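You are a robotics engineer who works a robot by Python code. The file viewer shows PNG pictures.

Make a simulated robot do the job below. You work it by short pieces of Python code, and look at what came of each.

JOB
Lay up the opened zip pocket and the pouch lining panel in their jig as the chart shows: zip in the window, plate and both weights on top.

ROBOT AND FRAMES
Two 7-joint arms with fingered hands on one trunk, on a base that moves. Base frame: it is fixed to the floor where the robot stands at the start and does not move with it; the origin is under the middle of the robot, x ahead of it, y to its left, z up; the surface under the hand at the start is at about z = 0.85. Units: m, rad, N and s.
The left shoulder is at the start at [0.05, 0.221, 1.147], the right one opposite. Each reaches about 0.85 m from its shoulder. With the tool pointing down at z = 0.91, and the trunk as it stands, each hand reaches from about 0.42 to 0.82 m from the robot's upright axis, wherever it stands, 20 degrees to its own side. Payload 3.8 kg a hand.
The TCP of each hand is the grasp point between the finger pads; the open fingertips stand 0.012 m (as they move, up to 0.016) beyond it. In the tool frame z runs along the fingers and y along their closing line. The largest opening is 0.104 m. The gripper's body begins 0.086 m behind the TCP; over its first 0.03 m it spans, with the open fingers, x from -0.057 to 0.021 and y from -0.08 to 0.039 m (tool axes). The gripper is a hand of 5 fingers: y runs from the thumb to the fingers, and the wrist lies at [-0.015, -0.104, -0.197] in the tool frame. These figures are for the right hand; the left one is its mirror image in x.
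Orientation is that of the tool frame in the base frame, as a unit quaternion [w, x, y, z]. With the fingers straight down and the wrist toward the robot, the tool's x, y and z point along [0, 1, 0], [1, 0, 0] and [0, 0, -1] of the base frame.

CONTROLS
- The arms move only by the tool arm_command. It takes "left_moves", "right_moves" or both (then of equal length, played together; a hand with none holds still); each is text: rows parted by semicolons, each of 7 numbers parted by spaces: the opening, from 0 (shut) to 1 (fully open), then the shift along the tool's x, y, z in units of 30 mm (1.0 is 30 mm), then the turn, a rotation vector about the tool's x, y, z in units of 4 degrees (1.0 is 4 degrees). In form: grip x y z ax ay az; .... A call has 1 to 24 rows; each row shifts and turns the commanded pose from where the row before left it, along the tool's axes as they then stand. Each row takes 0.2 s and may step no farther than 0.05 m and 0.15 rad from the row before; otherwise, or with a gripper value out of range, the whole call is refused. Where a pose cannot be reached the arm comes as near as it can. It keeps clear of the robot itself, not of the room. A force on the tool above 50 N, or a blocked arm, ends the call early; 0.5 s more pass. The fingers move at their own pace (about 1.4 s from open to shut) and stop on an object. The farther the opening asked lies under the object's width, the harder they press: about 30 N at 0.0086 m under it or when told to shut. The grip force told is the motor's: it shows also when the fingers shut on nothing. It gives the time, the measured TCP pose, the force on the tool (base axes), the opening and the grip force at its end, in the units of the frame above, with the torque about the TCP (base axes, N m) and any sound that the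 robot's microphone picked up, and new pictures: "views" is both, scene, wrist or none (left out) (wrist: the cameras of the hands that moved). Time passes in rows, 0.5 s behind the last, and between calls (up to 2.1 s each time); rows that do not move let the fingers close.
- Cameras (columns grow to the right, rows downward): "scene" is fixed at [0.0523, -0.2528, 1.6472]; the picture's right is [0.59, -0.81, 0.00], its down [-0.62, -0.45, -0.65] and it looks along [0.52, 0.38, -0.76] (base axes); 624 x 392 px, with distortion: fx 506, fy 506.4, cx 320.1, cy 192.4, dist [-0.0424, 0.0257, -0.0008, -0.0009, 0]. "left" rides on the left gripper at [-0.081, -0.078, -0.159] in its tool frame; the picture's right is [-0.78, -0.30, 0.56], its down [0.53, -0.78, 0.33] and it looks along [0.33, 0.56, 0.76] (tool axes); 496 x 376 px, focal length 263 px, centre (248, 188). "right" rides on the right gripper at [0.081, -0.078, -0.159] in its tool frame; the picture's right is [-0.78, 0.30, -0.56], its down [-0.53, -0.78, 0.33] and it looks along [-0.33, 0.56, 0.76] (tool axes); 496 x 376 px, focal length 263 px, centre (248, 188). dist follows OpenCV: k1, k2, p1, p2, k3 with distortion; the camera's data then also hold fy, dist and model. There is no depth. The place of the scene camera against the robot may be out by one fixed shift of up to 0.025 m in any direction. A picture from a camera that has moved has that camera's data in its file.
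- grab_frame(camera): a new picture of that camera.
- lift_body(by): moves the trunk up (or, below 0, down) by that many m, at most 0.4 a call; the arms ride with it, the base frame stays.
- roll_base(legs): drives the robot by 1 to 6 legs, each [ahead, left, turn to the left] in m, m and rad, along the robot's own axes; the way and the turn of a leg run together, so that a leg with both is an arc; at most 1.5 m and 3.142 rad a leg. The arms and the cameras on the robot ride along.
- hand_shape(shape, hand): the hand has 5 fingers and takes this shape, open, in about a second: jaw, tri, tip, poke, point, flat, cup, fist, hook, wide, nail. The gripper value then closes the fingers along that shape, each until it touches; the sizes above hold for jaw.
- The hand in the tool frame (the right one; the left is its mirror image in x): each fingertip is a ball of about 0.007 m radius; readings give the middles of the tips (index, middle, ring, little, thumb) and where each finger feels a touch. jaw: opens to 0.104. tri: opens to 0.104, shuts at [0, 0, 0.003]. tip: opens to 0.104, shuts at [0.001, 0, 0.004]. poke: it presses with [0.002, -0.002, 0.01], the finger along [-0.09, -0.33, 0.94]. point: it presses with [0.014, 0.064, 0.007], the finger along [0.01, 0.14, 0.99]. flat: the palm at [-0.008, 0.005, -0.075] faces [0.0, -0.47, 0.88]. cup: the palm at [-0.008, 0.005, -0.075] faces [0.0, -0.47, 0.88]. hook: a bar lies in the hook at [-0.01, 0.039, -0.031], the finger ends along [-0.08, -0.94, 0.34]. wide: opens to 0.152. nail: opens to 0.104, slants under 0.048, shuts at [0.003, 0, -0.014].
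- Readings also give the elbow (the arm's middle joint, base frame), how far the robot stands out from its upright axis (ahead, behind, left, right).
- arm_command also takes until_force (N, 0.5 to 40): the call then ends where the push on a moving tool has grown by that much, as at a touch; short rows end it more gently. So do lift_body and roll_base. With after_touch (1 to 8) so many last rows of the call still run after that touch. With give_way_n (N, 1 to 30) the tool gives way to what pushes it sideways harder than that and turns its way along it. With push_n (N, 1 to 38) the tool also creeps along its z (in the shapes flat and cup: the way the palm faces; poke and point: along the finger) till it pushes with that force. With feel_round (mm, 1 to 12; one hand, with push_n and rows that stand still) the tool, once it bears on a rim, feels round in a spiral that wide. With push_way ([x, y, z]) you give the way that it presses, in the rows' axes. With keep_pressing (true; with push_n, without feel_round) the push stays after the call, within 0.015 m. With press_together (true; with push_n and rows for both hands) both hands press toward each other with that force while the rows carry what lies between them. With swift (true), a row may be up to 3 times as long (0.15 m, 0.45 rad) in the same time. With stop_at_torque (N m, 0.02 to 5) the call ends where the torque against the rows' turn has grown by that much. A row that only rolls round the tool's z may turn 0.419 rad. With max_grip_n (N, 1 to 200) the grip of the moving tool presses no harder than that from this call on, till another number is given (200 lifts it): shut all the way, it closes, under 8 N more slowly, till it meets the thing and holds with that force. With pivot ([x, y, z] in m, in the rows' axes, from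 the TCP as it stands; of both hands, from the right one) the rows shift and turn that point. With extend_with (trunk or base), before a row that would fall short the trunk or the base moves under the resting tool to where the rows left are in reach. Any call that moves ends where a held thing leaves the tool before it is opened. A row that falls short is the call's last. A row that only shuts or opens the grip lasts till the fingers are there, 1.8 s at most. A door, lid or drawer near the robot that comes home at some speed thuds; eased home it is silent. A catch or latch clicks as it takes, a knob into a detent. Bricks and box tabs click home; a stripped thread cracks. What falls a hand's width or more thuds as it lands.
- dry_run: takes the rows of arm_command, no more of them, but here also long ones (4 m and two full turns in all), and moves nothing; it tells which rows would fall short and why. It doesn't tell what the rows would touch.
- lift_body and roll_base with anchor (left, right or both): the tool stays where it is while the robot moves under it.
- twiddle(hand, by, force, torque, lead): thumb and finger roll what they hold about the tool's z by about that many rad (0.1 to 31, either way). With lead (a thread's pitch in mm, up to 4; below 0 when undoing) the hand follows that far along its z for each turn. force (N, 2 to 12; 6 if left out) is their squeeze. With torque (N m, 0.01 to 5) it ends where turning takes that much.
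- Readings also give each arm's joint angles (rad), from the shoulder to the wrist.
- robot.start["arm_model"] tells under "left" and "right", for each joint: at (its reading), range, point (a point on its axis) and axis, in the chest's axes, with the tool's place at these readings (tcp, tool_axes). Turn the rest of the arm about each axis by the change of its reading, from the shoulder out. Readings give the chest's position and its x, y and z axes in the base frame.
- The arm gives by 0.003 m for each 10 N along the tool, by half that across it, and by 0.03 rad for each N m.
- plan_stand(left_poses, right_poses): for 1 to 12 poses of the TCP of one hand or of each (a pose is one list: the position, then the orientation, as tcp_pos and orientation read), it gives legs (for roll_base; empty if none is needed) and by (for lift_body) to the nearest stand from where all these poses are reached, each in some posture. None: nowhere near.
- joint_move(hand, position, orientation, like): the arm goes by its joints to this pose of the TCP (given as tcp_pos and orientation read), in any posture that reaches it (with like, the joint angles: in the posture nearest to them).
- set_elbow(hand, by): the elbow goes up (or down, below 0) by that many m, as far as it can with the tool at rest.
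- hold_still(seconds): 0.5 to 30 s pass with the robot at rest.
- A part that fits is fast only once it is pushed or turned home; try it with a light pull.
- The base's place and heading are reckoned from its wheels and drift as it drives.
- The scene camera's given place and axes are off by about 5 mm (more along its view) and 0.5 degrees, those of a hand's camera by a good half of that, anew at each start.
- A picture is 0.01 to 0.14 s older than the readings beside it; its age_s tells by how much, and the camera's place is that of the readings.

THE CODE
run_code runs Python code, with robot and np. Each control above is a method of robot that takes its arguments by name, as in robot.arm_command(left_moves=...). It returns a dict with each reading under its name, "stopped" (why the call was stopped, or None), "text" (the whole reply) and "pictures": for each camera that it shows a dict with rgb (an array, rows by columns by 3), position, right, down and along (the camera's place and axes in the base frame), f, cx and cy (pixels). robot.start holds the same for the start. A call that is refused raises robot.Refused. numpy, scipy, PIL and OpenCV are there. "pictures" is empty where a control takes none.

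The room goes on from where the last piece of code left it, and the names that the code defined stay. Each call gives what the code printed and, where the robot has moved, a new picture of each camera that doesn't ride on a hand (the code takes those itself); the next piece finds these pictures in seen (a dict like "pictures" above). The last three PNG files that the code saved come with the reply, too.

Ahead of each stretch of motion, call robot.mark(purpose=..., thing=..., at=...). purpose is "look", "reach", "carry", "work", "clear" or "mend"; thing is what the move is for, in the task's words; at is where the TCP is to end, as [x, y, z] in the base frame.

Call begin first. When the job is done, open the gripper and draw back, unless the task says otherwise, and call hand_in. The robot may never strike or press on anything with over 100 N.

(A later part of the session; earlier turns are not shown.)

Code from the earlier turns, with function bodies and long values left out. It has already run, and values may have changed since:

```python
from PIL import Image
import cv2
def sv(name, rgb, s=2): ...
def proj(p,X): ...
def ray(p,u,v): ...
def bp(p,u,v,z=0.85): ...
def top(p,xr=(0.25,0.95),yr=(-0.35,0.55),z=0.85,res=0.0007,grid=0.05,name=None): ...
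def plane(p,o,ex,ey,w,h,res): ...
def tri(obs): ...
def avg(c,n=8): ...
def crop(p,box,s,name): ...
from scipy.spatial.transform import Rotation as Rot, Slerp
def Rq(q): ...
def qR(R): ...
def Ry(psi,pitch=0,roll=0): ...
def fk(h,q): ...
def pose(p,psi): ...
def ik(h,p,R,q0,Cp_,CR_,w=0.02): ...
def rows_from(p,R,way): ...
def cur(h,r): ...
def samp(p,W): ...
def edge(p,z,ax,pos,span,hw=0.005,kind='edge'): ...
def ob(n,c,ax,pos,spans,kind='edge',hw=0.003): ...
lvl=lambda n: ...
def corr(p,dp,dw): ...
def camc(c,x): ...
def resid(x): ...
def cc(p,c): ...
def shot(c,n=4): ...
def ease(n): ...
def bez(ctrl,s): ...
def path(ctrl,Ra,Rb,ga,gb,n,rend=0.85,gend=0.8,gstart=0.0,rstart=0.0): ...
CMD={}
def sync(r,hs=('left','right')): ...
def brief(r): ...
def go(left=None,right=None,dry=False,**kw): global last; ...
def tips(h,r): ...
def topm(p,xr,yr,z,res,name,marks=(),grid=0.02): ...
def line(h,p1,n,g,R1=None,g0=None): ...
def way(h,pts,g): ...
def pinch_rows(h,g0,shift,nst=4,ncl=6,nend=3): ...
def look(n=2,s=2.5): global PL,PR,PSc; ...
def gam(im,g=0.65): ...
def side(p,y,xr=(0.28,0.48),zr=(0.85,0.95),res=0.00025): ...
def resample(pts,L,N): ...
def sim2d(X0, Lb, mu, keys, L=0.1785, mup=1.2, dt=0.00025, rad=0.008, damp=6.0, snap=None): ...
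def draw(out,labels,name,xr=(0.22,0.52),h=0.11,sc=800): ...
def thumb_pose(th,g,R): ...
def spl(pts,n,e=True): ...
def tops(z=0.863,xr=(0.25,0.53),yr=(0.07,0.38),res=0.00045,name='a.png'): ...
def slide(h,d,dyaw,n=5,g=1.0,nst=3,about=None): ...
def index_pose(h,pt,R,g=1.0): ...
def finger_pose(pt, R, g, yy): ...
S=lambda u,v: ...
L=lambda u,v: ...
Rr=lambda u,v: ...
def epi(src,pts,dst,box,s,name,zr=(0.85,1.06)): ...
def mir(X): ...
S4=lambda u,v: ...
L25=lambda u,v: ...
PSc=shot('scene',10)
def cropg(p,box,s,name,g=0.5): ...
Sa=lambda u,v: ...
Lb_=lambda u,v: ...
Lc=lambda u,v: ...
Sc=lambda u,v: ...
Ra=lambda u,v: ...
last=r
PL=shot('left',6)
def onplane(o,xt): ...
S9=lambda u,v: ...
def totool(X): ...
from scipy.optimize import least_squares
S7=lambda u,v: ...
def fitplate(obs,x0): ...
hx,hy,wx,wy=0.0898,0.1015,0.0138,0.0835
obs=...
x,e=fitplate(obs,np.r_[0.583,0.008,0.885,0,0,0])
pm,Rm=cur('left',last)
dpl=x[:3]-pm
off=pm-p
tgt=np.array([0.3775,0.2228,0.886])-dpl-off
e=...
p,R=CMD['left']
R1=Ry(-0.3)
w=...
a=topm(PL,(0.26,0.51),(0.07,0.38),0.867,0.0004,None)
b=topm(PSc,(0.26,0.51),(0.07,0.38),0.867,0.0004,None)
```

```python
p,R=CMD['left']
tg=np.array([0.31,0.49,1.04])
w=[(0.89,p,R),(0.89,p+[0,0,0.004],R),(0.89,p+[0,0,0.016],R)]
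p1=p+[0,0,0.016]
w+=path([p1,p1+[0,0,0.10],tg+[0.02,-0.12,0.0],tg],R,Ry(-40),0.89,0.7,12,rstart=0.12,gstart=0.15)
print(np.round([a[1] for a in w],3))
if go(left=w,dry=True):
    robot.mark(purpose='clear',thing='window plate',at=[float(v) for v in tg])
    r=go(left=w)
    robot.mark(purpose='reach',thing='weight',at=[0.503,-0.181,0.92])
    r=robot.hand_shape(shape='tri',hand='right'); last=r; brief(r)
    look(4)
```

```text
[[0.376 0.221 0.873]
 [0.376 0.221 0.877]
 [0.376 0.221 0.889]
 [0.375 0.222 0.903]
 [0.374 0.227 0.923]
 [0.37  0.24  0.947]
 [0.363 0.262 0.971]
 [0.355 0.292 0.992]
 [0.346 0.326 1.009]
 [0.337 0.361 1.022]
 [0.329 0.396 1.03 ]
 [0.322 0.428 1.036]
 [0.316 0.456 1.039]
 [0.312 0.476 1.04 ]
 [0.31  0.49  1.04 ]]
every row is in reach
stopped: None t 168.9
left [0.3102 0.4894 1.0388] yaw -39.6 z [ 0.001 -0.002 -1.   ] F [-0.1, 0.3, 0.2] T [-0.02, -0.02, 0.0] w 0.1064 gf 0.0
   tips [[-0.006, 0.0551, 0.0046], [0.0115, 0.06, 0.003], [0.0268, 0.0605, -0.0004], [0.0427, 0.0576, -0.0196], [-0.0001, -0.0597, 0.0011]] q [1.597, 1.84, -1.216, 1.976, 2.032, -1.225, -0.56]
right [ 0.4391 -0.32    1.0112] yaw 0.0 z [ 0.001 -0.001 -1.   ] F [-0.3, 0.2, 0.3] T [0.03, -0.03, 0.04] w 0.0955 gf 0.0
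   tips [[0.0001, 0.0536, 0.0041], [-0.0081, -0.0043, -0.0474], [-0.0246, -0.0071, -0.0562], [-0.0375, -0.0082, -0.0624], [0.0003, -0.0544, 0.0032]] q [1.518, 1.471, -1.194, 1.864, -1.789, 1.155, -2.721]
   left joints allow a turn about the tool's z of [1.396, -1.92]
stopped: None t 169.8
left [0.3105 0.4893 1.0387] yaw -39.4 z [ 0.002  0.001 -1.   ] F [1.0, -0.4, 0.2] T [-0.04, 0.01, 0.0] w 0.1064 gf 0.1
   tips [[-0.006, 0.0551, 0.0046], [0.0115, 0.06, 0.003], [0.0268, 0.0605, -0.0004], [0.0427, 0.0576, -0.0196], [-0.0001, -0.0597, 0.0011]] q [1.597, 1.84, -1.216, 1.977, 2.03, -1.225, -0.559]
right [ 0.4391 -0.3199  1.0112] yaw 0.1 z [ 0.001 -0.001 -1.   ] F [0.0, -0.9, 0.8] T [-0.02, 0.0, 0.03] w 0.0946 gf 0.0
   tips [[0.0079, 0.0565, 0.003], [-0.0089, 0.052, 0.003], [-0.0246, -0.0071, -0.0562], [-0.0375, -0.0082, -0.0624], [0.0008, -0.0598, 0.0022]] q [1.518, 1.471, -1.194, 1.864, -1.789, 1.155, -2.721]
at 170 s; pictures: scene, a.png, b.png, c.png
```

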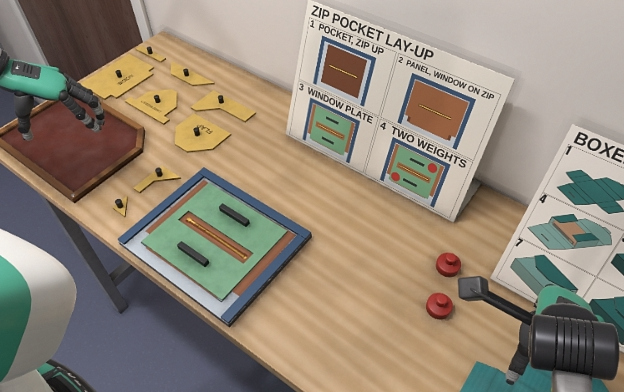

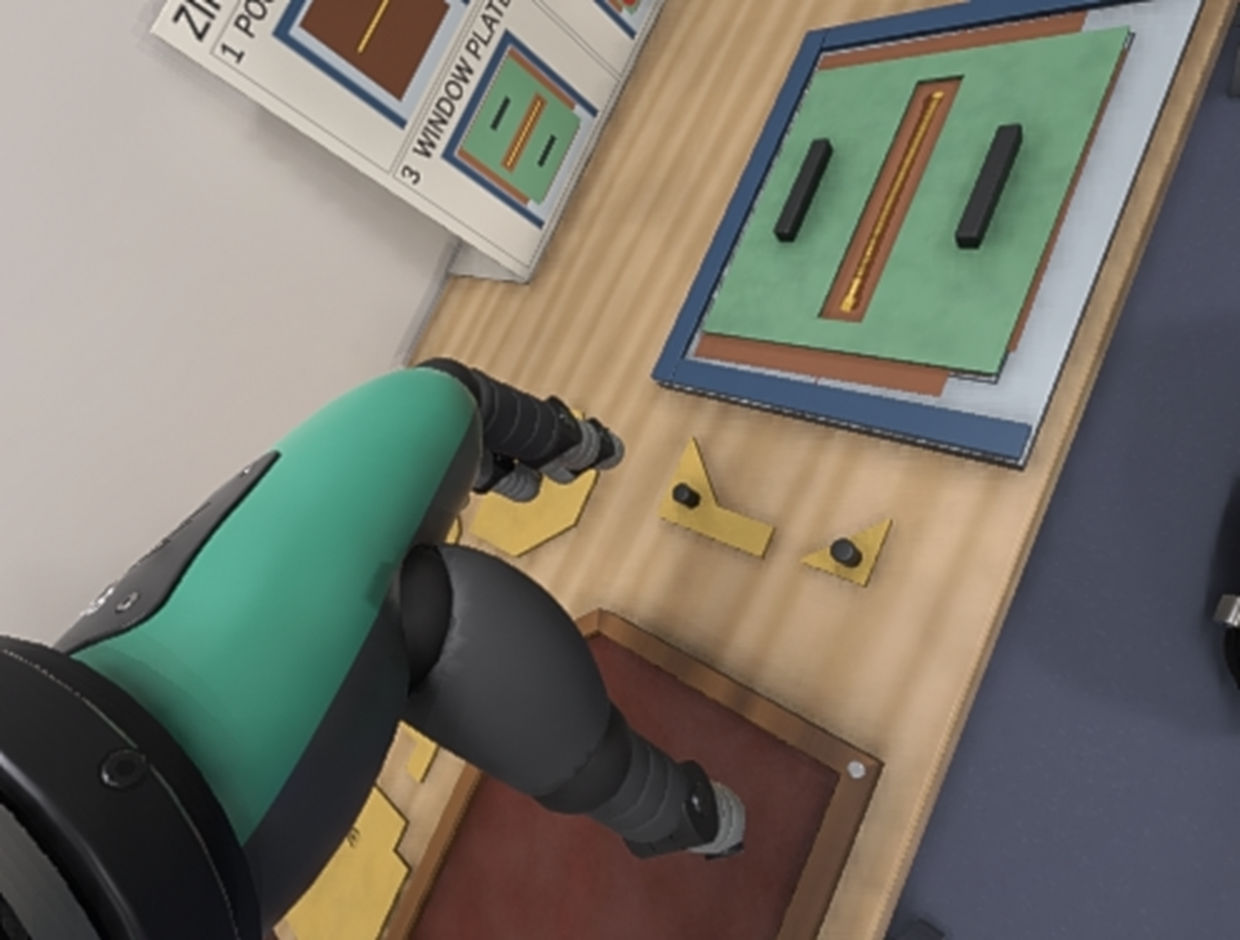

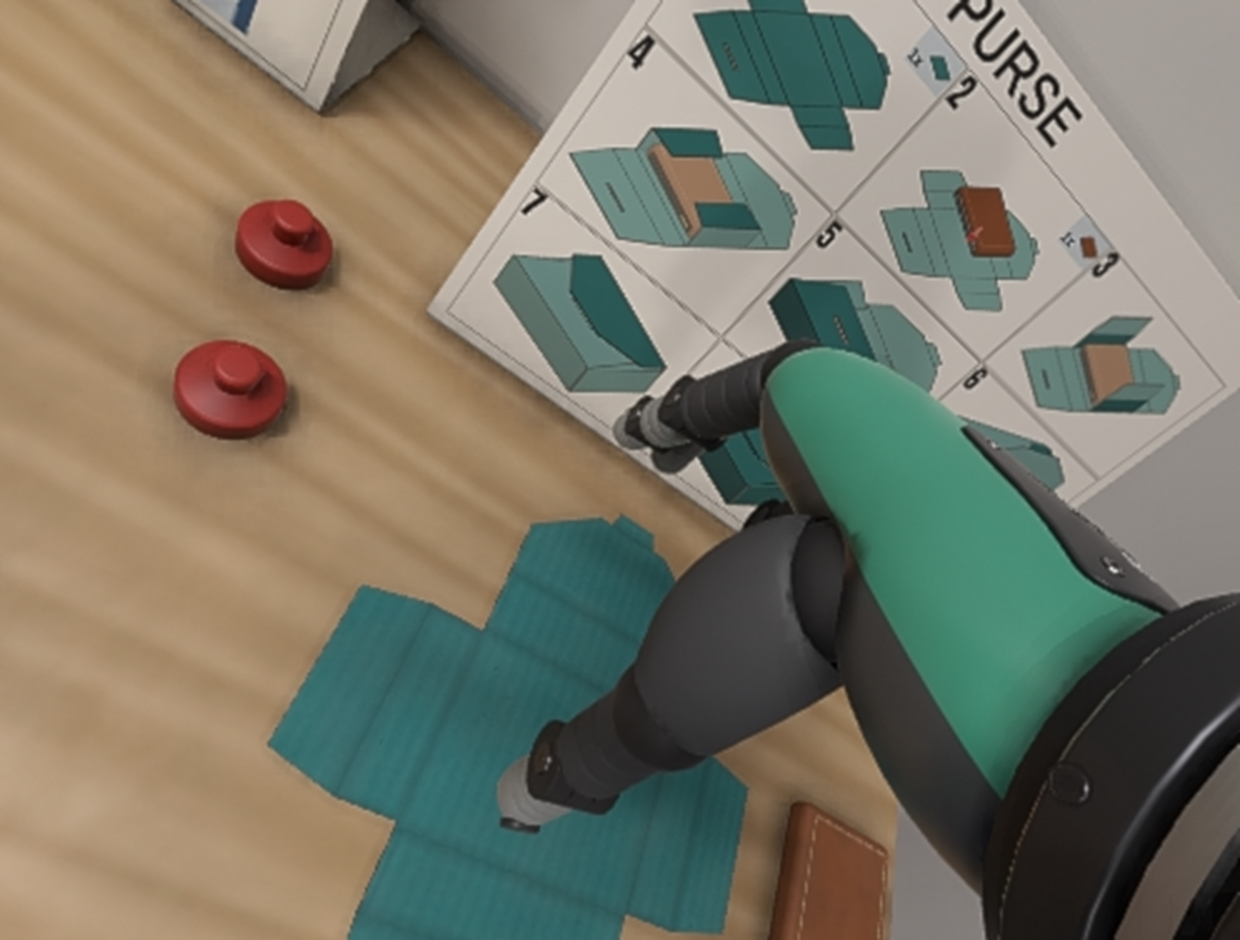

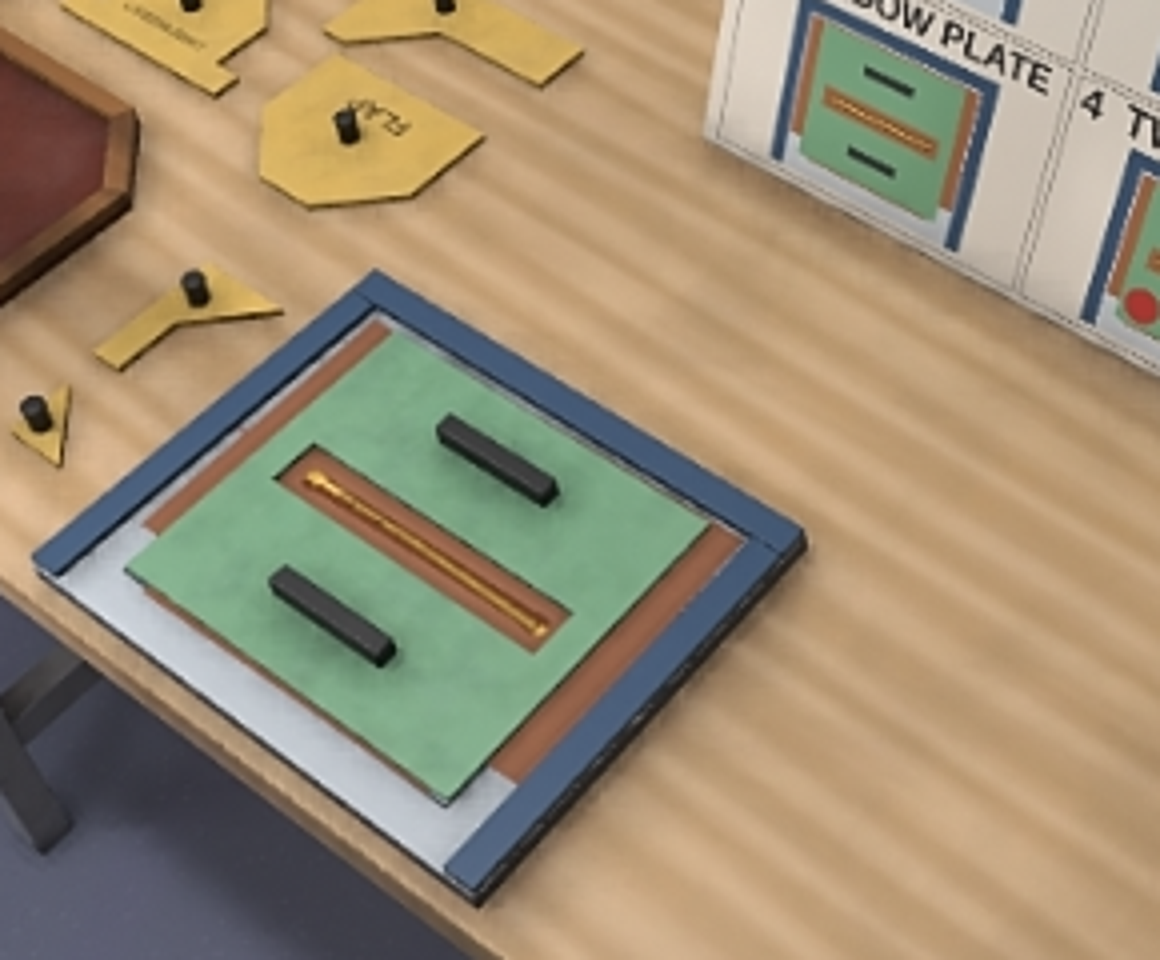

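```python
PR=shot('right',6); PSc=shot('scene',6)
def wover(p,c,box,s,dims):
    im=np.array(Image.fromarray(gam(p['rgb'],0.6)).crop(box).resize(((box[2]-box[0])*s,(box[3]-box[1])*s),Image.BICUBIC))
    t=np.linspace(0,2*np.pi,40)
    for cc_ in c:
      for rr,zz in dims:
        q=np.array([proj(p,np.array([cc_[0]+rr*np.cos(a),cc_[1]+rr*np.sin(a),zz]))[0] for a in t]); q=(q+0.5-np.array(box[:2]))*s
        for a in q: cv2.circle(im,(int(a[0]),int(a[1])),1,(0,255,255),-1)
    return im
def redmask(p):
    im=p['rgb'].astype(float); return np.clip(((im[...,0]-im[...,1])/(im[...,0]+im[...,1]+1)-0.2)/0.25,0,1)
def silfit(p,c0,dims0,z0=0.8505,free=True,rad=28):
    m=redmask(p); q0=proj(p,np.array([c0[0],c0[1],z0+0.012]))[0]; u0,v0=int(q0[0])-rad,int(q0[1])-rad
    sub=m[v0:v0+2*rad,u0:u0+2*rad]; t=np.linspace(0,2*np.pi,48,endpoint=False); K=8
    def rend(x):
        cx,cy=x[:2]; rd,hd,rk,hk=x[2:] if free else dims0
        im=np.zeros((2*rad*K,2*rad*K),np.uint8)
        for rr,za,zb in ((rd,z0+0.001,z0+hd),(rk,z0+hk-0.005,z0+hk),(rk*0.65,z0+hd,z0+hk)):
            Pn=np.concatenate([np.stack([cx+rr*np.cos(t),cy+rr*np.sin(t),np.full_like(t,zz)],1) for zz in (za,zb)])
            q=(proj(p,Pn)+0.5-[u0,v0])*K-0.5
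            cv2.fillConvexPoly(im,cv2.convexHull((q*16).astype(np.int32)),255,cv2.LINE_AA,4)
        return cv2.resize(im,(2*rad,2*rad),interpolation=cv2.INTER_AREA)/255.
    x0=np.r_[c0,dims0] if free else np.array(c0,float)
    s=least_squares(lambda x:(cv2.GaussianBlur(rend(x),(0,0),0.8)-sub).ravel(),x0,diff_step=None,x_scale=0.001,jac=lambda x:np.stack([(cv2.GaussianBlur(rend(x+d),(0,0),0.8)-cv2.GaussianBlur(rend(x-d),(0,0),0.8)).ravel()/0.0006 for d in np.eye(len(x))*0.0003],1),max_nfev=20)
    return s.x
D0=(0.022,0.012,0.009,0.03)
for c in ((0.504,-0.183),(0.587,-0.158)):
    print(silfit(PR,c,D0,free=False).round(4),silfit(PSc,c,D0,free=False,rad=19).round(4))
cn=silfit(PR,(0.504,-0.183),D0,free=False); cf=silfit(PR,(0.587,-0.158),D0,free=False)
dims=((0.022,0.8505),(0.022,0.8625),(0.009,0.8805))
Image.fromarray(wover(PR,(cn,cf),(60,70,145,185),9,dims)).save('a.png')
a=topm(PL,(0.26,0.51),(0.07,0.38),0.866,0.0004,None); b=topm(PSc,(0.26,0.51),(0.07,0.38),0.866,0.0004,None)
Image.fromarray(np.hstack([a,b])).save('b.png')
```

```text
Traceback (most recent call last):
  File "code96", line 28, in <module>
    print(silfit(PR,c,D0,free=False).round(4),silfit(PSc,c,D0,free=False,rad=19).round(4))
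          ~~~~~~^^^^^^^^^^^^^^^^^^^^
  File "code96", line 24, in silfit
    s=least_squares(lambda x:(cv2.GaussianBlur(rend(x),(0,0),0.8)-sub).ravel(),x0,diff_step=None,x_scale=0.001,jac=lambda x:np.stack([(cv2.GaussianBlur(rend(x+d),(0,0),0.8)-cv2.GaussianBlur(rend(x-d),(0,0),0.8)).ravel()/0.0006 for d in np.eye(len(x))*0.0003],1),max_nfev=20)
  File "code96", line 24, in <lambda>
    s=least_squares(lambda x:(cv2.GaussianBlur(rend(x),(0,0),0.8)-sub).ravel(),x0,diff_step=None,x_scale=0.001,jac=lambda x:np.stack([(cv2.GaussianBlur(rend(x+d),(0,0),0.8)-cv2.GaussianBlur(rend(x-d),(0,0),0.8)).ravel()/0.0006 for d in np.eye(len(x))*0.0003],1),max_nfev=20)
                                               ~~~~^^^
  File "code96", line 20, in rend
    q=(proj(p,Pn)+0.5-[u0,v0])*K-0.5
       ~~~~~~~~~~^~~~
TypeError: can only concatenate tuple (not "float") to tuple
at 173 s; pictures: none, as the robot has not moved
```

```python
def projN(p,X): return np.asarray(proj(p,X)[0]).reshape(-1,2)
def silfit(p,c0,dims0,z0=0.8505,free=True,rad=28):
    m=redmask(p); q0=projN(p,np.array([c0[0],c0[1],z0+0.012]))[0]; u0,v0=int(q0[0])-rad,int(q0[1])-rad
    sub=m[v0:v0+2*rad,u0:u0+2*rad]; t=np.linspace(0,2*np.pi,48,endpoint=False); K=8
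    def rend(x):
        cx,cy=x[:2]; rd,hd,rk,hk=x[2:] if free else dims0
        im=np.zeros((2*rad*K,2*rad*K),np.uint8)
        for rr,za,zb in ((rd,z0+0.001,z0+hd),(rk,z0+hk-0.005,z0+hk),(rk*0.65,z0+hd,z0+hk)):
            Pn=np.concatenate([np.stack([cx+rr*np.cos(t),cy+rr*np.sin(t),np.full_like(t,zz)],1) for zz in (za,zb)])
            q=(projN(p,Pn)+0.5-[u0,v0])*K-0.5
            cv2.fillConvexPoly(im,cv2.convexHull((q*16).astype(np.int32)),255,cv2.LINE_AA,4)
        return cv2.GaussianBlur(cv2.resize(im,(2*rad,2*rad),interpolation=cv2.INTER_AREA)/255.,(0,0),0.8)
    x0=np.r_[c0,dims0] if free else np.array(c0,float)
    s=least_squares(lambda x:(rend(x)-sub).ravel(),x0,x_scale=0.001,jac=lambda x:np.stack([(rend(x+d)-rend(x-d)).ravel()/0.0006 for d in np.eye(len(x))*0.0003],1),max_nfev=20)
    return s.x
D0=(0.022,0.012,0.009,0.03)
for c in ((0.504,-0.183),(0.587,-0.158)):
    print(silfit(PR,c,D0,free=False).round(4),silfit(PSc,c,D0,free=False,rad=19).round(4))
cn=silfit(PR,(0.504,-0.183),D0,free=False); cf=silfit(PR,(0.587,-0.158),D0,free=False)
dims=((0.022,0.8505),(0.022,0.8625),(0.009,0.8805))
Image.fromarray(wover(PR,(cn,cf),(60,70,145,185),9,dims)).save('a.png')
a=topm(PL,(0.26,0.51),(0.07,0.38),0.866,0.0004,None); b=topm(PSc,(0.26,0.51),(0.07,0.38),0.866,0.0004,None)
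Image.fromarray(np.hstack([a,b])).save('b.png')
```

```text
[ 0.5037 -0.1843] [ 0.5029 -0.1801]
[ 0.5875 -0.1585] [ 0.5862 -0.1545]
at 173 s; pictures: a.png, b.png
```

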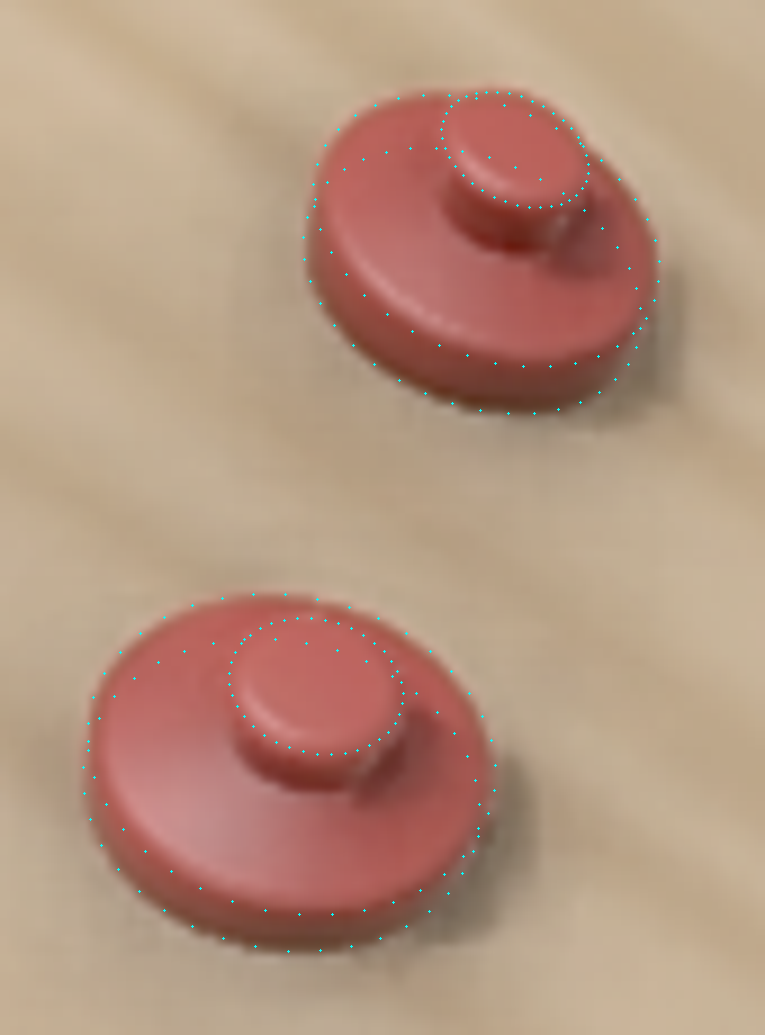

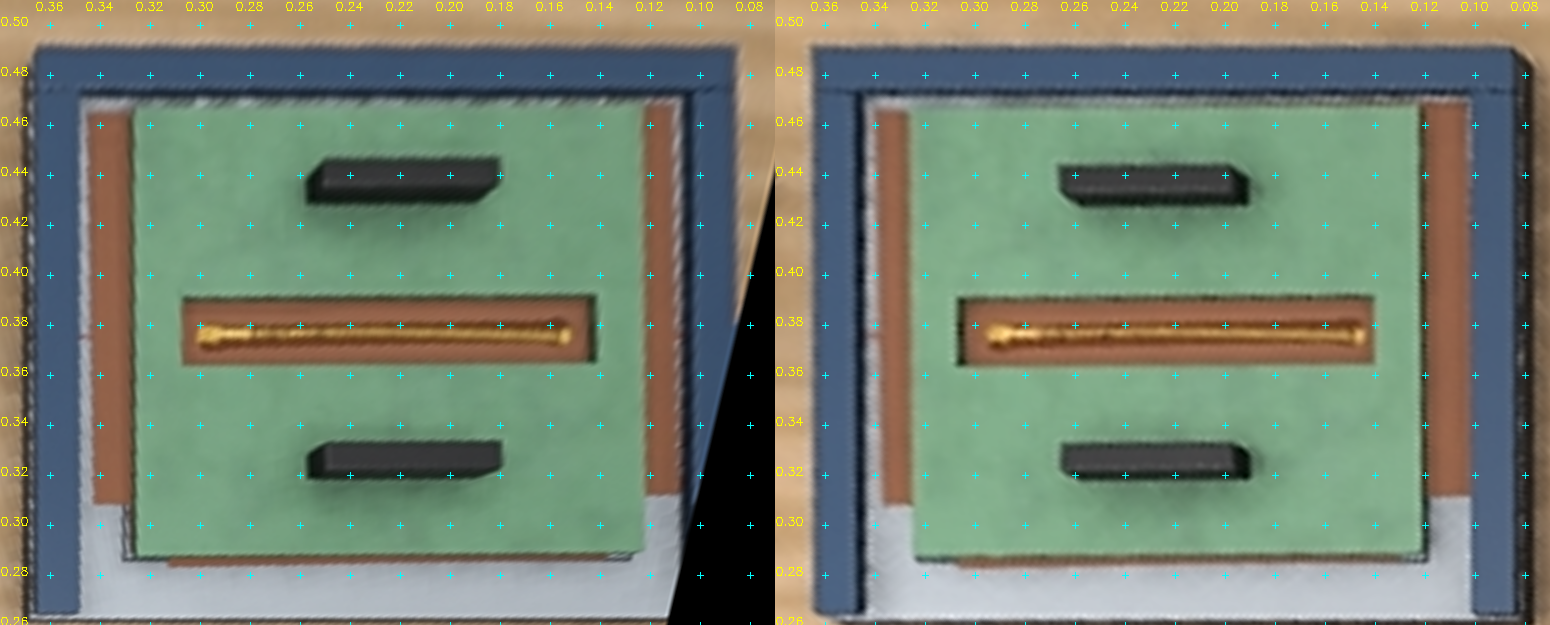

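```python
sync(last,('right',)); p,R=CMD['right']
tg=np.array([cn[0]-0.0005,cn[1],0.905])
w=path([p,p+[0.02,0.06,-0.005],tg+[0,-0.01,0.06],tg],R,Ry(12),0.9,0.42,9)
if go(right=w,dry=True):
    robot.mark(purpose='reach',thing='weight',at=[float(tg[0]),float(tg[1]),0.877])
    r=go(right=w)
    print(np.round(tips('right',r),4))
    PR=shot('right',3); sv('a.png',PR['rgb'],2.5)
    cn2=silfit(PR,cn,D0,free=False,rad=45); print(cn2.round(4))
    Image.fromarray(wover(PR,(cn2,cf),(120,120,300,330),5,dims)).save('b.png')
```

```text
every row is in reach
stopped: None t 177.2
left [0.3105 0.4893 1.0385] yaw -39.4 z [ 0.002  0.001 -1.   ] F [-0.4, 0.4, 0.3] T [0.0, 0.0, 0.0] w 0.1064 gf 0.0
   tips [[-0.006, 0.0568, 0.0027], [0.0115, 0.06, 0.003], [0.0268, 0.0605, -0.0004], [0.0427, 0.0576, -0.0196], [-0.0001, -0.0597, 0.0011]] q [1.597, 1.84, -1.216, 1.977, 2.03, -1.223, -0.559]
right [ 0.5029 -0.1829  0.9037] yaw 12.0 z [-0.003  0.005 -1.   ] F [-0.6, 0.1, 0.1] T [0.0, 0.02, 0.01] w 0.0567 gf 0.1
   tips [[0.0083, 0.0474, 0.0052], [-0.0081, 0.0292, 0.0043], [-0.0248, -0.0065, -0.0538], [-0.0361, -0.0075, -0.0621], [0.0, -0.03, 0.0033]] q [1.367, 1.094, -1.279, 1.742, -2.016, 0.993, -2.639]
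   right joints allow a turn about the tool's z of [2.793, -0.175]
[[ 0.5475 -0.1649  0.8984]
 [ 0.5331 -0.1847  0.8993]
 [ 0.5019 -0.2088  0.9574]
 [ 0.5033 -0.2201  0.9656]
 [ 0.4735 -0.1891  0.9005]]
[ 0.5023 -0.1836]
at 177 s; pictures: scene, a.png, b.png
```

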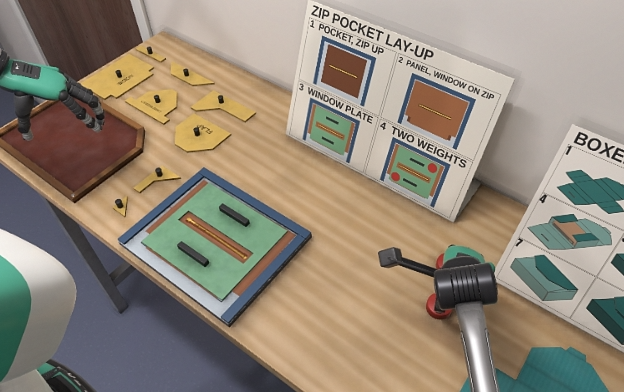

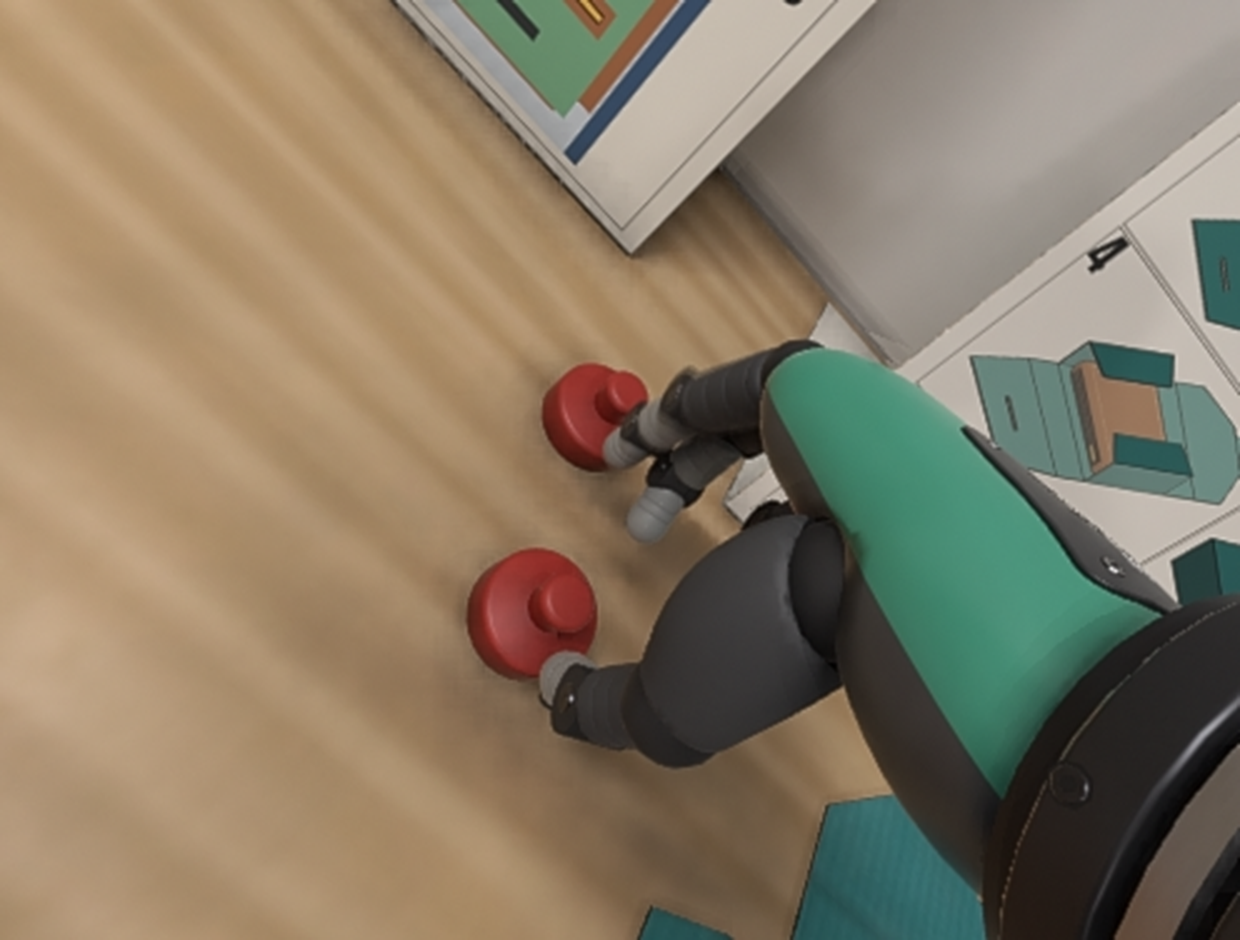

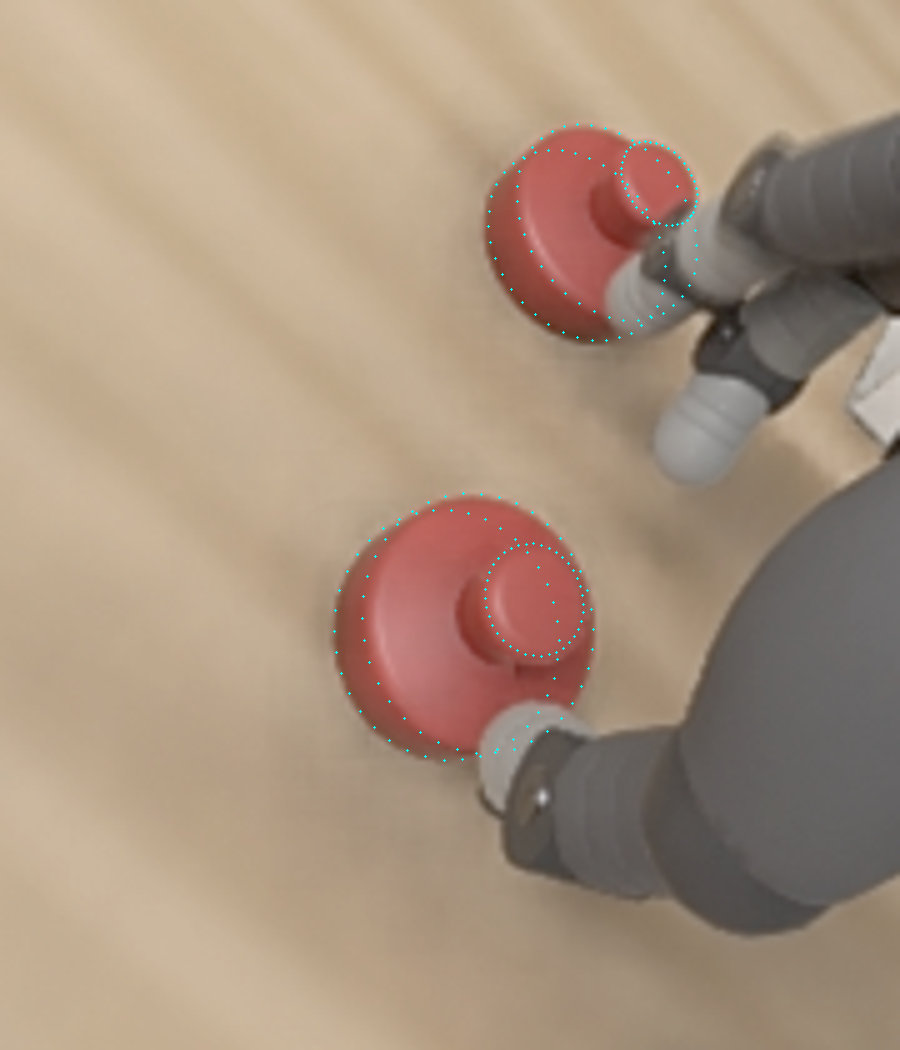

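```python
PR=shot('right',3)
cropg(PR,(200,120,360,260),7,'a.png',0.6)
print(last['text'])
```

```text
clock: 177.2
left_tcp_pos: [0.3105, 0.4893, 1.0385]
left_orientation: [0.0, 0.904, 0.427, 0.001]
left_force: [-0.4, 0.4, 0.3]
left_ft_torque: [0.0, 0.0, 0.0]
left_gripper_width: 0.1064
left_grasp_force: 0.0
left_shape: wide
left_fingertips: [[-0.006, 0.0568, 0.0027], [0.0115, 0.06, 0.003], [0.0268, 0.0605, -0.0004], [0.0427, 0.0576, -0.0196], [-0.0001, -0.0597, 0.0011]]
left_joint angles: [1.597, 1.84, -1.216, 1.977, 2.03, -1.223, -0.559]
left_elbow: [-0.0808, 0.5889, 1.1647]
right_tcp_pos: [0.5029, -0.1829, 0.9037]
right_orientation: [-0.003, 0.629, 0.777, 0.001]
right_force: [-0.6, 0.1, 0.1]
right_ft_torque: [0.0, 0.02, 0.01]
right_gripper_width: 0.0567
right_grasp_force: 0.1
right_shape: tri
right_fingertips: [[0.0083, 0.0474, 0.0052], [-0.0081, 0.0292, 0.0043], [-0.0248, -0.0065, -0.0538], [-0.0361, -0.0075, -0.0621], [0.0, -0.03, 0.0033]]
right_joint angles: [1.367, 1.094, -1.279, 1.742, -2.016, 0.993, -2.639]
right_elbow: [0.1201, -0.3909, 1.1009]
right joints allow a turn about the tool's z of: [2.793, -0.175]
trunk travel left (down, up): [-0.227, 0.23]
robot x, y, heading: [-0.0806, 0.0804, -0.001]
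stands out: [0.651, 0.387, 0.568, 0.539]
chest position: [-0.0714, 0.0786, 1.1533]
chest axes: [[0.9902, 0.0006, -0.1397], [-0.0006, 1.0, -0.0001], [0.1397, 0.0002, 0.9902]]
at 178 s; pictures: a.png
```

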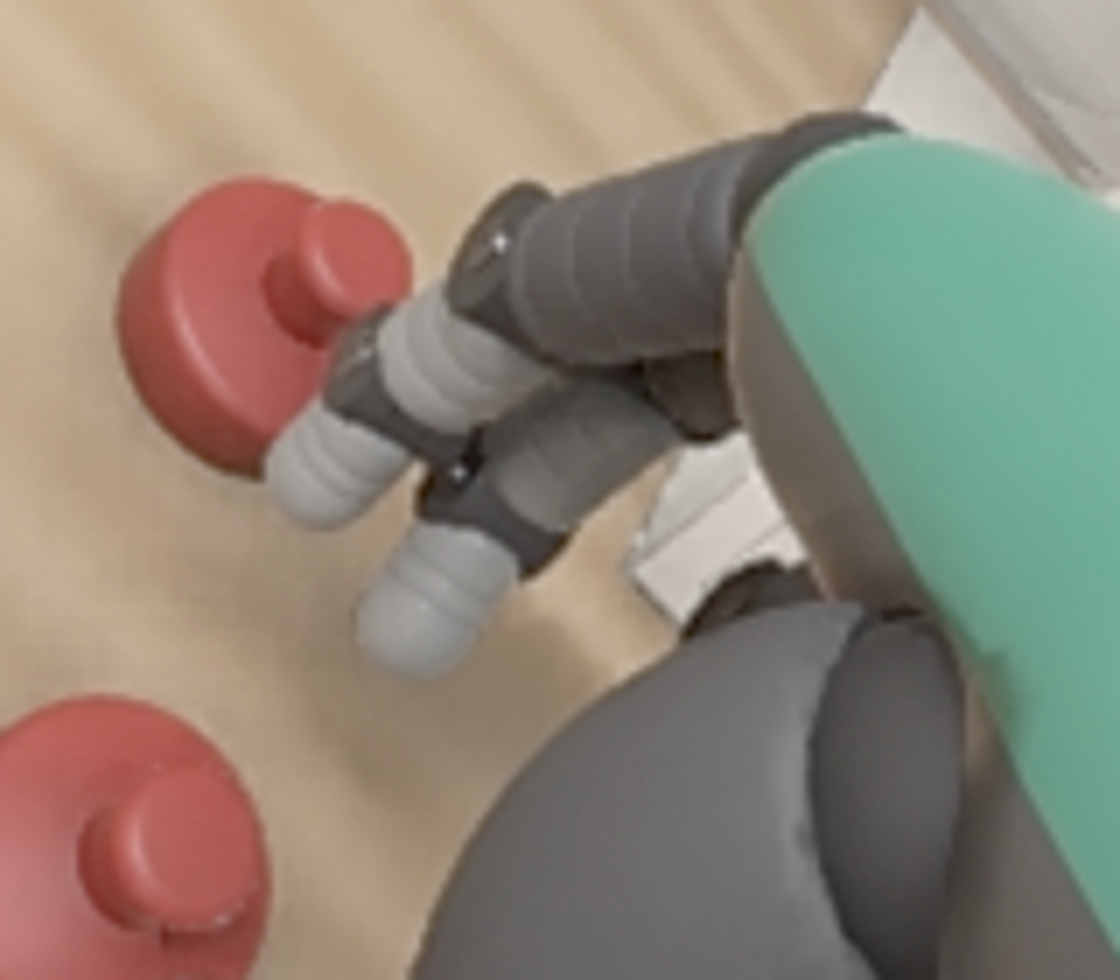

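```python
p,R=CMD['right']; off=cur('right',last)[0]-p
tg=np.array([0.5022,-0.1838,0.8775])-off
w=[(g,p+(tg-p)*s,R) for g,s in zip((0.8,0.8,0.74,0.64,0.54,0.44,0.36),(0.12,0.28,0.46,0.64,0.8,0.93,1.0))]
r=go(right=w)
print(np.round(tips('right',r),4))
PR=shot('right',2); cropg(PR,(180,130,360,320),5,'a.png',0.6)
```

```text
stopped: None t 179.7
left [0.3105 0.4892 1.0386] yaw -39.4 z [ 0.002  0.001 -1.   ] F [0.1, -0.6, -1.2] T [0.02, 0.02, 0.01] w 0.1064 gf 0.1
   tips [[-0.0055, 0.0579, 0.0021], [0.0115, 0.06, 0.003], [0.0268, 0.0605, -0.0004], [0.0427, 0.0576, -0.0196], [-0.0001, -0.0597, 0.0011]] q [1.595, 1.84, -1.22, 1.977, 2.028, -1.222, -0.559]
right [ 0.5034 -0.1849  0.8785] yaw 12.0 z [-0.003  0.005 -1.   ] F [0.0, 0.8, 0.1] T [0.0, 0.01, 0.02] w 0.0371 gf 0.1
   tips [[0.0092, 0.0262, 0.0044], [-0.0085, 0.0259, 0.0029], [-0.025, -0.0075, -0.0554], [-0.0361, -0.0075, -0.0621], [-0.0002, -0.0238, 0.0029]] q [1.344, 1.091, -1.325, 1.726, -2.046, 0.932, -2.623]
   right joints allow a turn about the tool's z of [2.793, -0.175]
[[ 0.5271 -0.1704  0.8741]
 [ 0.5305 -0.1878  0.8755]
 [ 0.5015 -0.2112  0.9338]
 [ 0.5038 -0.2221  0.9404]
 [ 0.4802 -0.19    0.8757]]
at 180 s; pictures: scene, a.png
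```

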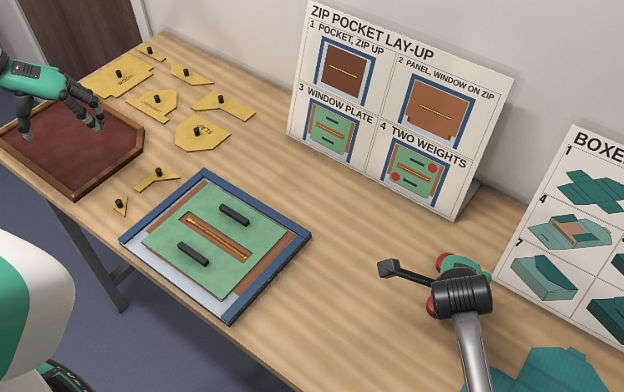

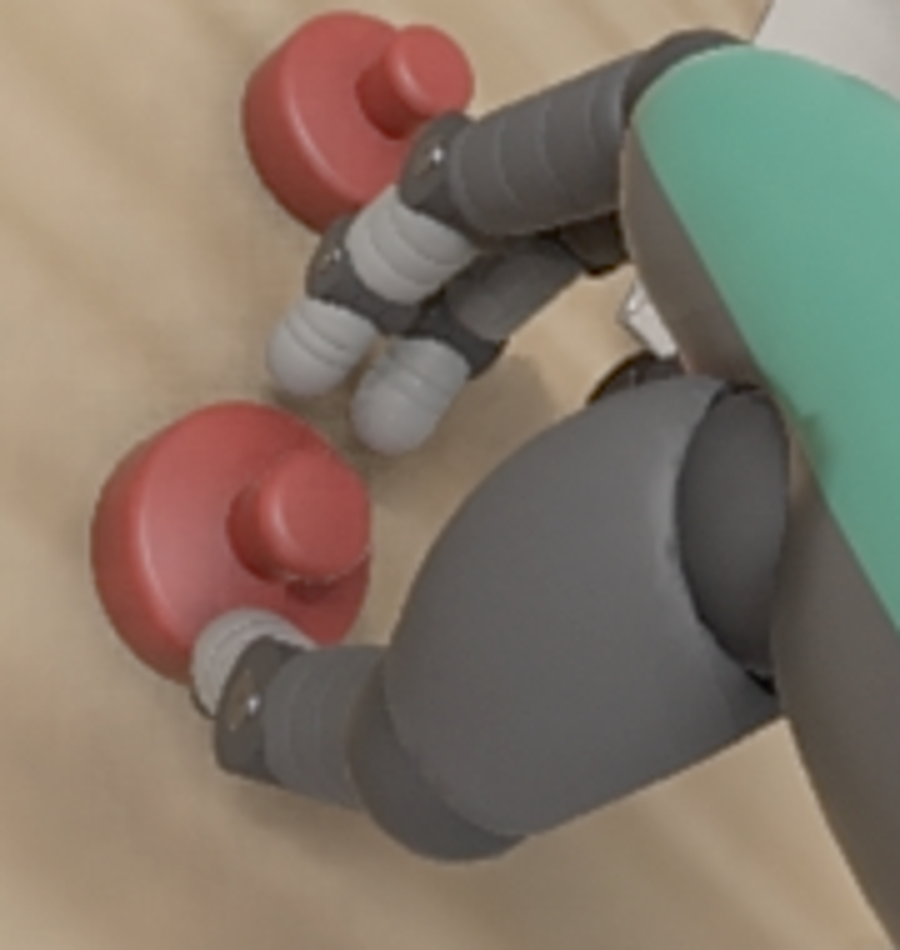

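```python
p,R=CMD['right']; q=p+[-0.0008,0.0006,-0.0012]
r=go(right=[(0.27,q,R),(0.0,q,R),(0.0,q,R)],max_grip_n=15)
print(np.round(tips('right',r),4))
PR=shot('right',2); cropg(PR,(180,130,360,320),5,'a.png',0.6)
```

```text
stopped: None t 181.6
left [0.3104 0.4894 1.0384] yaw -39.4 z [ 0.002  0.001 -1.   ] F [-0.1, -0.3, -0.2] T [0.0, -0.02, -0.01] w 0.1066 gf 0.1
   tips [[-0.0055, 0.0579, 0.0021], [0.0115, 0.06, 0.003], [0.0268, 0.0605, -0.0004], [0.0427, 0.0576, -0.0196], [-0.0001, -0.0597, 0.0011]] q [1.595, 1.84, -1.22, 1.977, 2.028, -1.222, -0.559]
right [ 0.5029 -0.184   0.8806] yaw 11.9 z [ 0.005  0.009 -1.   ] F [0.7, 0.3, 3.7] T [0.01, -0.08, 0.0] w 0.0092 gf 15.1
   tips [[0.0086, 0.0084, 0.0042], [-0.0093, 0.0084, 0.0032], [-0.025, -0.0075, -0.0554], [-0.0372, -0.0079, -0.0623], [-0.0001, -0.0185, 0.0026]] q [1.344, 1.093, -1.323, 1.73, -2.049, 0.932, -2.62]
   left_mean force [-0.01, -0.2, 0.21]
   right_mean force [1.57, 0.19, 3.39]
   right_touch [[0.006, 0.0032, 0.004], [-0.0042, 0.0054, 0.0101], None, None, [0.0003, -0.0118, 0.0026]]
   right joints allow a turn about the tool's z of [2.793, -0.175]
[[ 0.5094 -0.1738  0.8765]
 [ 0.5131 -0.1913  0.8774]
 [ 0.5005 -0.2105  0.9358]
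 [ 0.5026 -0.2226  0.9426]
 [ 0.4848 -0.1879  0.8779]]
at 182 s; pictures: scene, a.png
```

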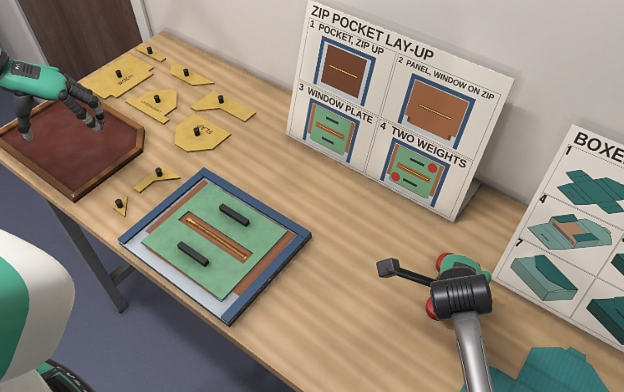

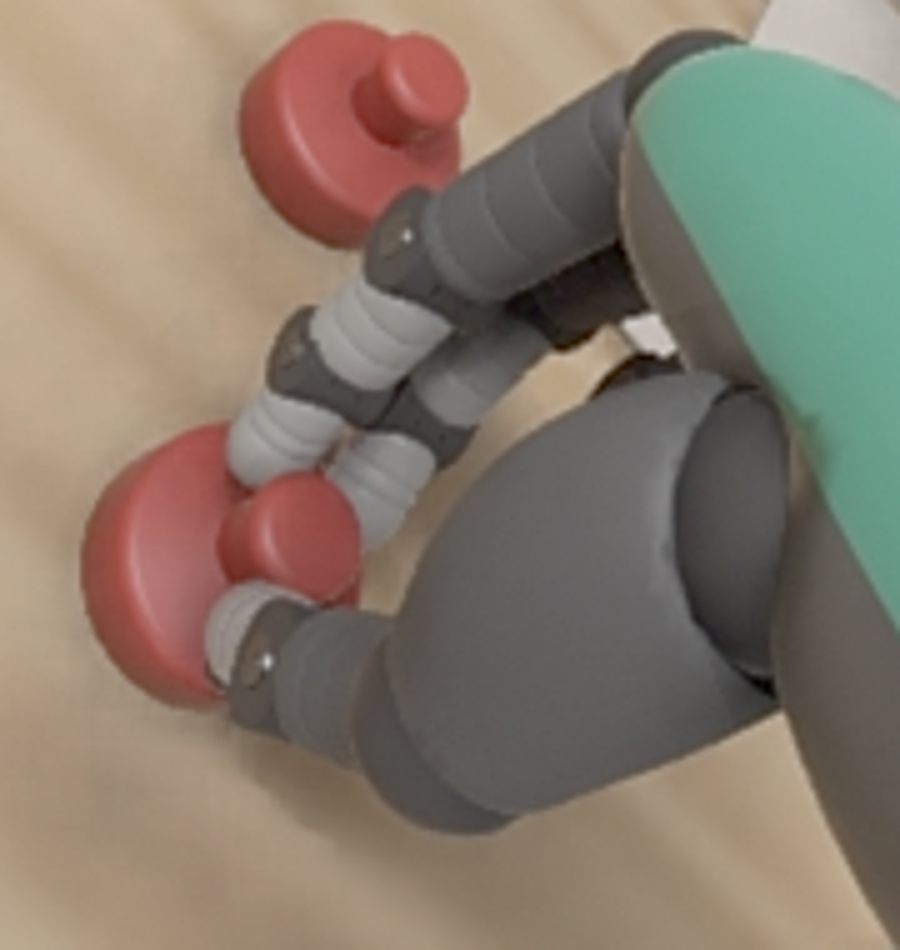

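```python
p,R=CMD['right']
w=[(0.0,p+np.array(d),R) for d in ((0,0,0.005),(0,0.0005,0.012),(-0.001,0.002,0.021),(-0.003,0.006,0.03))]
robot.mark(purpose='carry',thing='weight',at=[0.3168,0.2958,0.893])
r=go(right=w)
PR=shot('right',2); PSc=shot('scene',2)
pm,Rm=cur('right',r)
def fitw(p,c0,z0,rad=45):
    # pose of a held weight from its outline where the fingers do not hide it
    return None
c=pm+Rm@np.array([0,-0.0035,0]); z0=pm[2]-0.0285
Image.fromarray(wover(PR,(c[:2],),(180,130,360,320),5,((0.022,z0),(0.022,z0+0.012),(0.009,z0+0.03)))).save('a.png')
cropg(PSc,(400,250,480,330),10,'b.png',0.7)
```

```text
stopped: None t 182.8
left [0.3107 0.4893 1.0385] yaw -39.4 z [ 0.002  0.001 -1.   ] F [0.0, -0.6, -0.3] T [-0.03, -0.02, 0.02] w 0.1066 gf 0.1
   tips [[-0.0055, 0.0579, 0.0021], [0.0115, 0.06, 0.003], [0.0268, 0.0605, -0.0004], [0.0427, 0.0576, -0.0196], [-0.0001, -0.0597, 0.0011]] q [1.595, 1.84, -1.22, 1.977, 2.028, -1.222, -0.559]
right [ 0.4995 -0.1776  0.9087] yaw 12.0 z [ 0.001  0.004 -1.   ] F [0.0, 0.3, -1.6] T [-0.01, 0.02, -0.02] w 0.0066 gf 14.9
   tips [[0.0095, 0.0069, 0.0036], [-0.0092, 0.0076, 0.0036], [-0.0245, -0.0061, -0.0653], [-0.0369, -0.0064, -0.0706], [0.0, -0.0161, 0.0024]] q [1.388, 1.096, -1.297, 1.763, -2.019, 1.004, -2.616]
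   right_touch [[0.0061, 0.0035, 0.0042], [-0.0063, 0.0039, 0.0037], None, None, [0.0004, -0.0107, 0.0023]]
   right joints allow a turn about the tool's z of [2.793, -0.175]
at 183 s; pictures: scene, a.png, b.png
```

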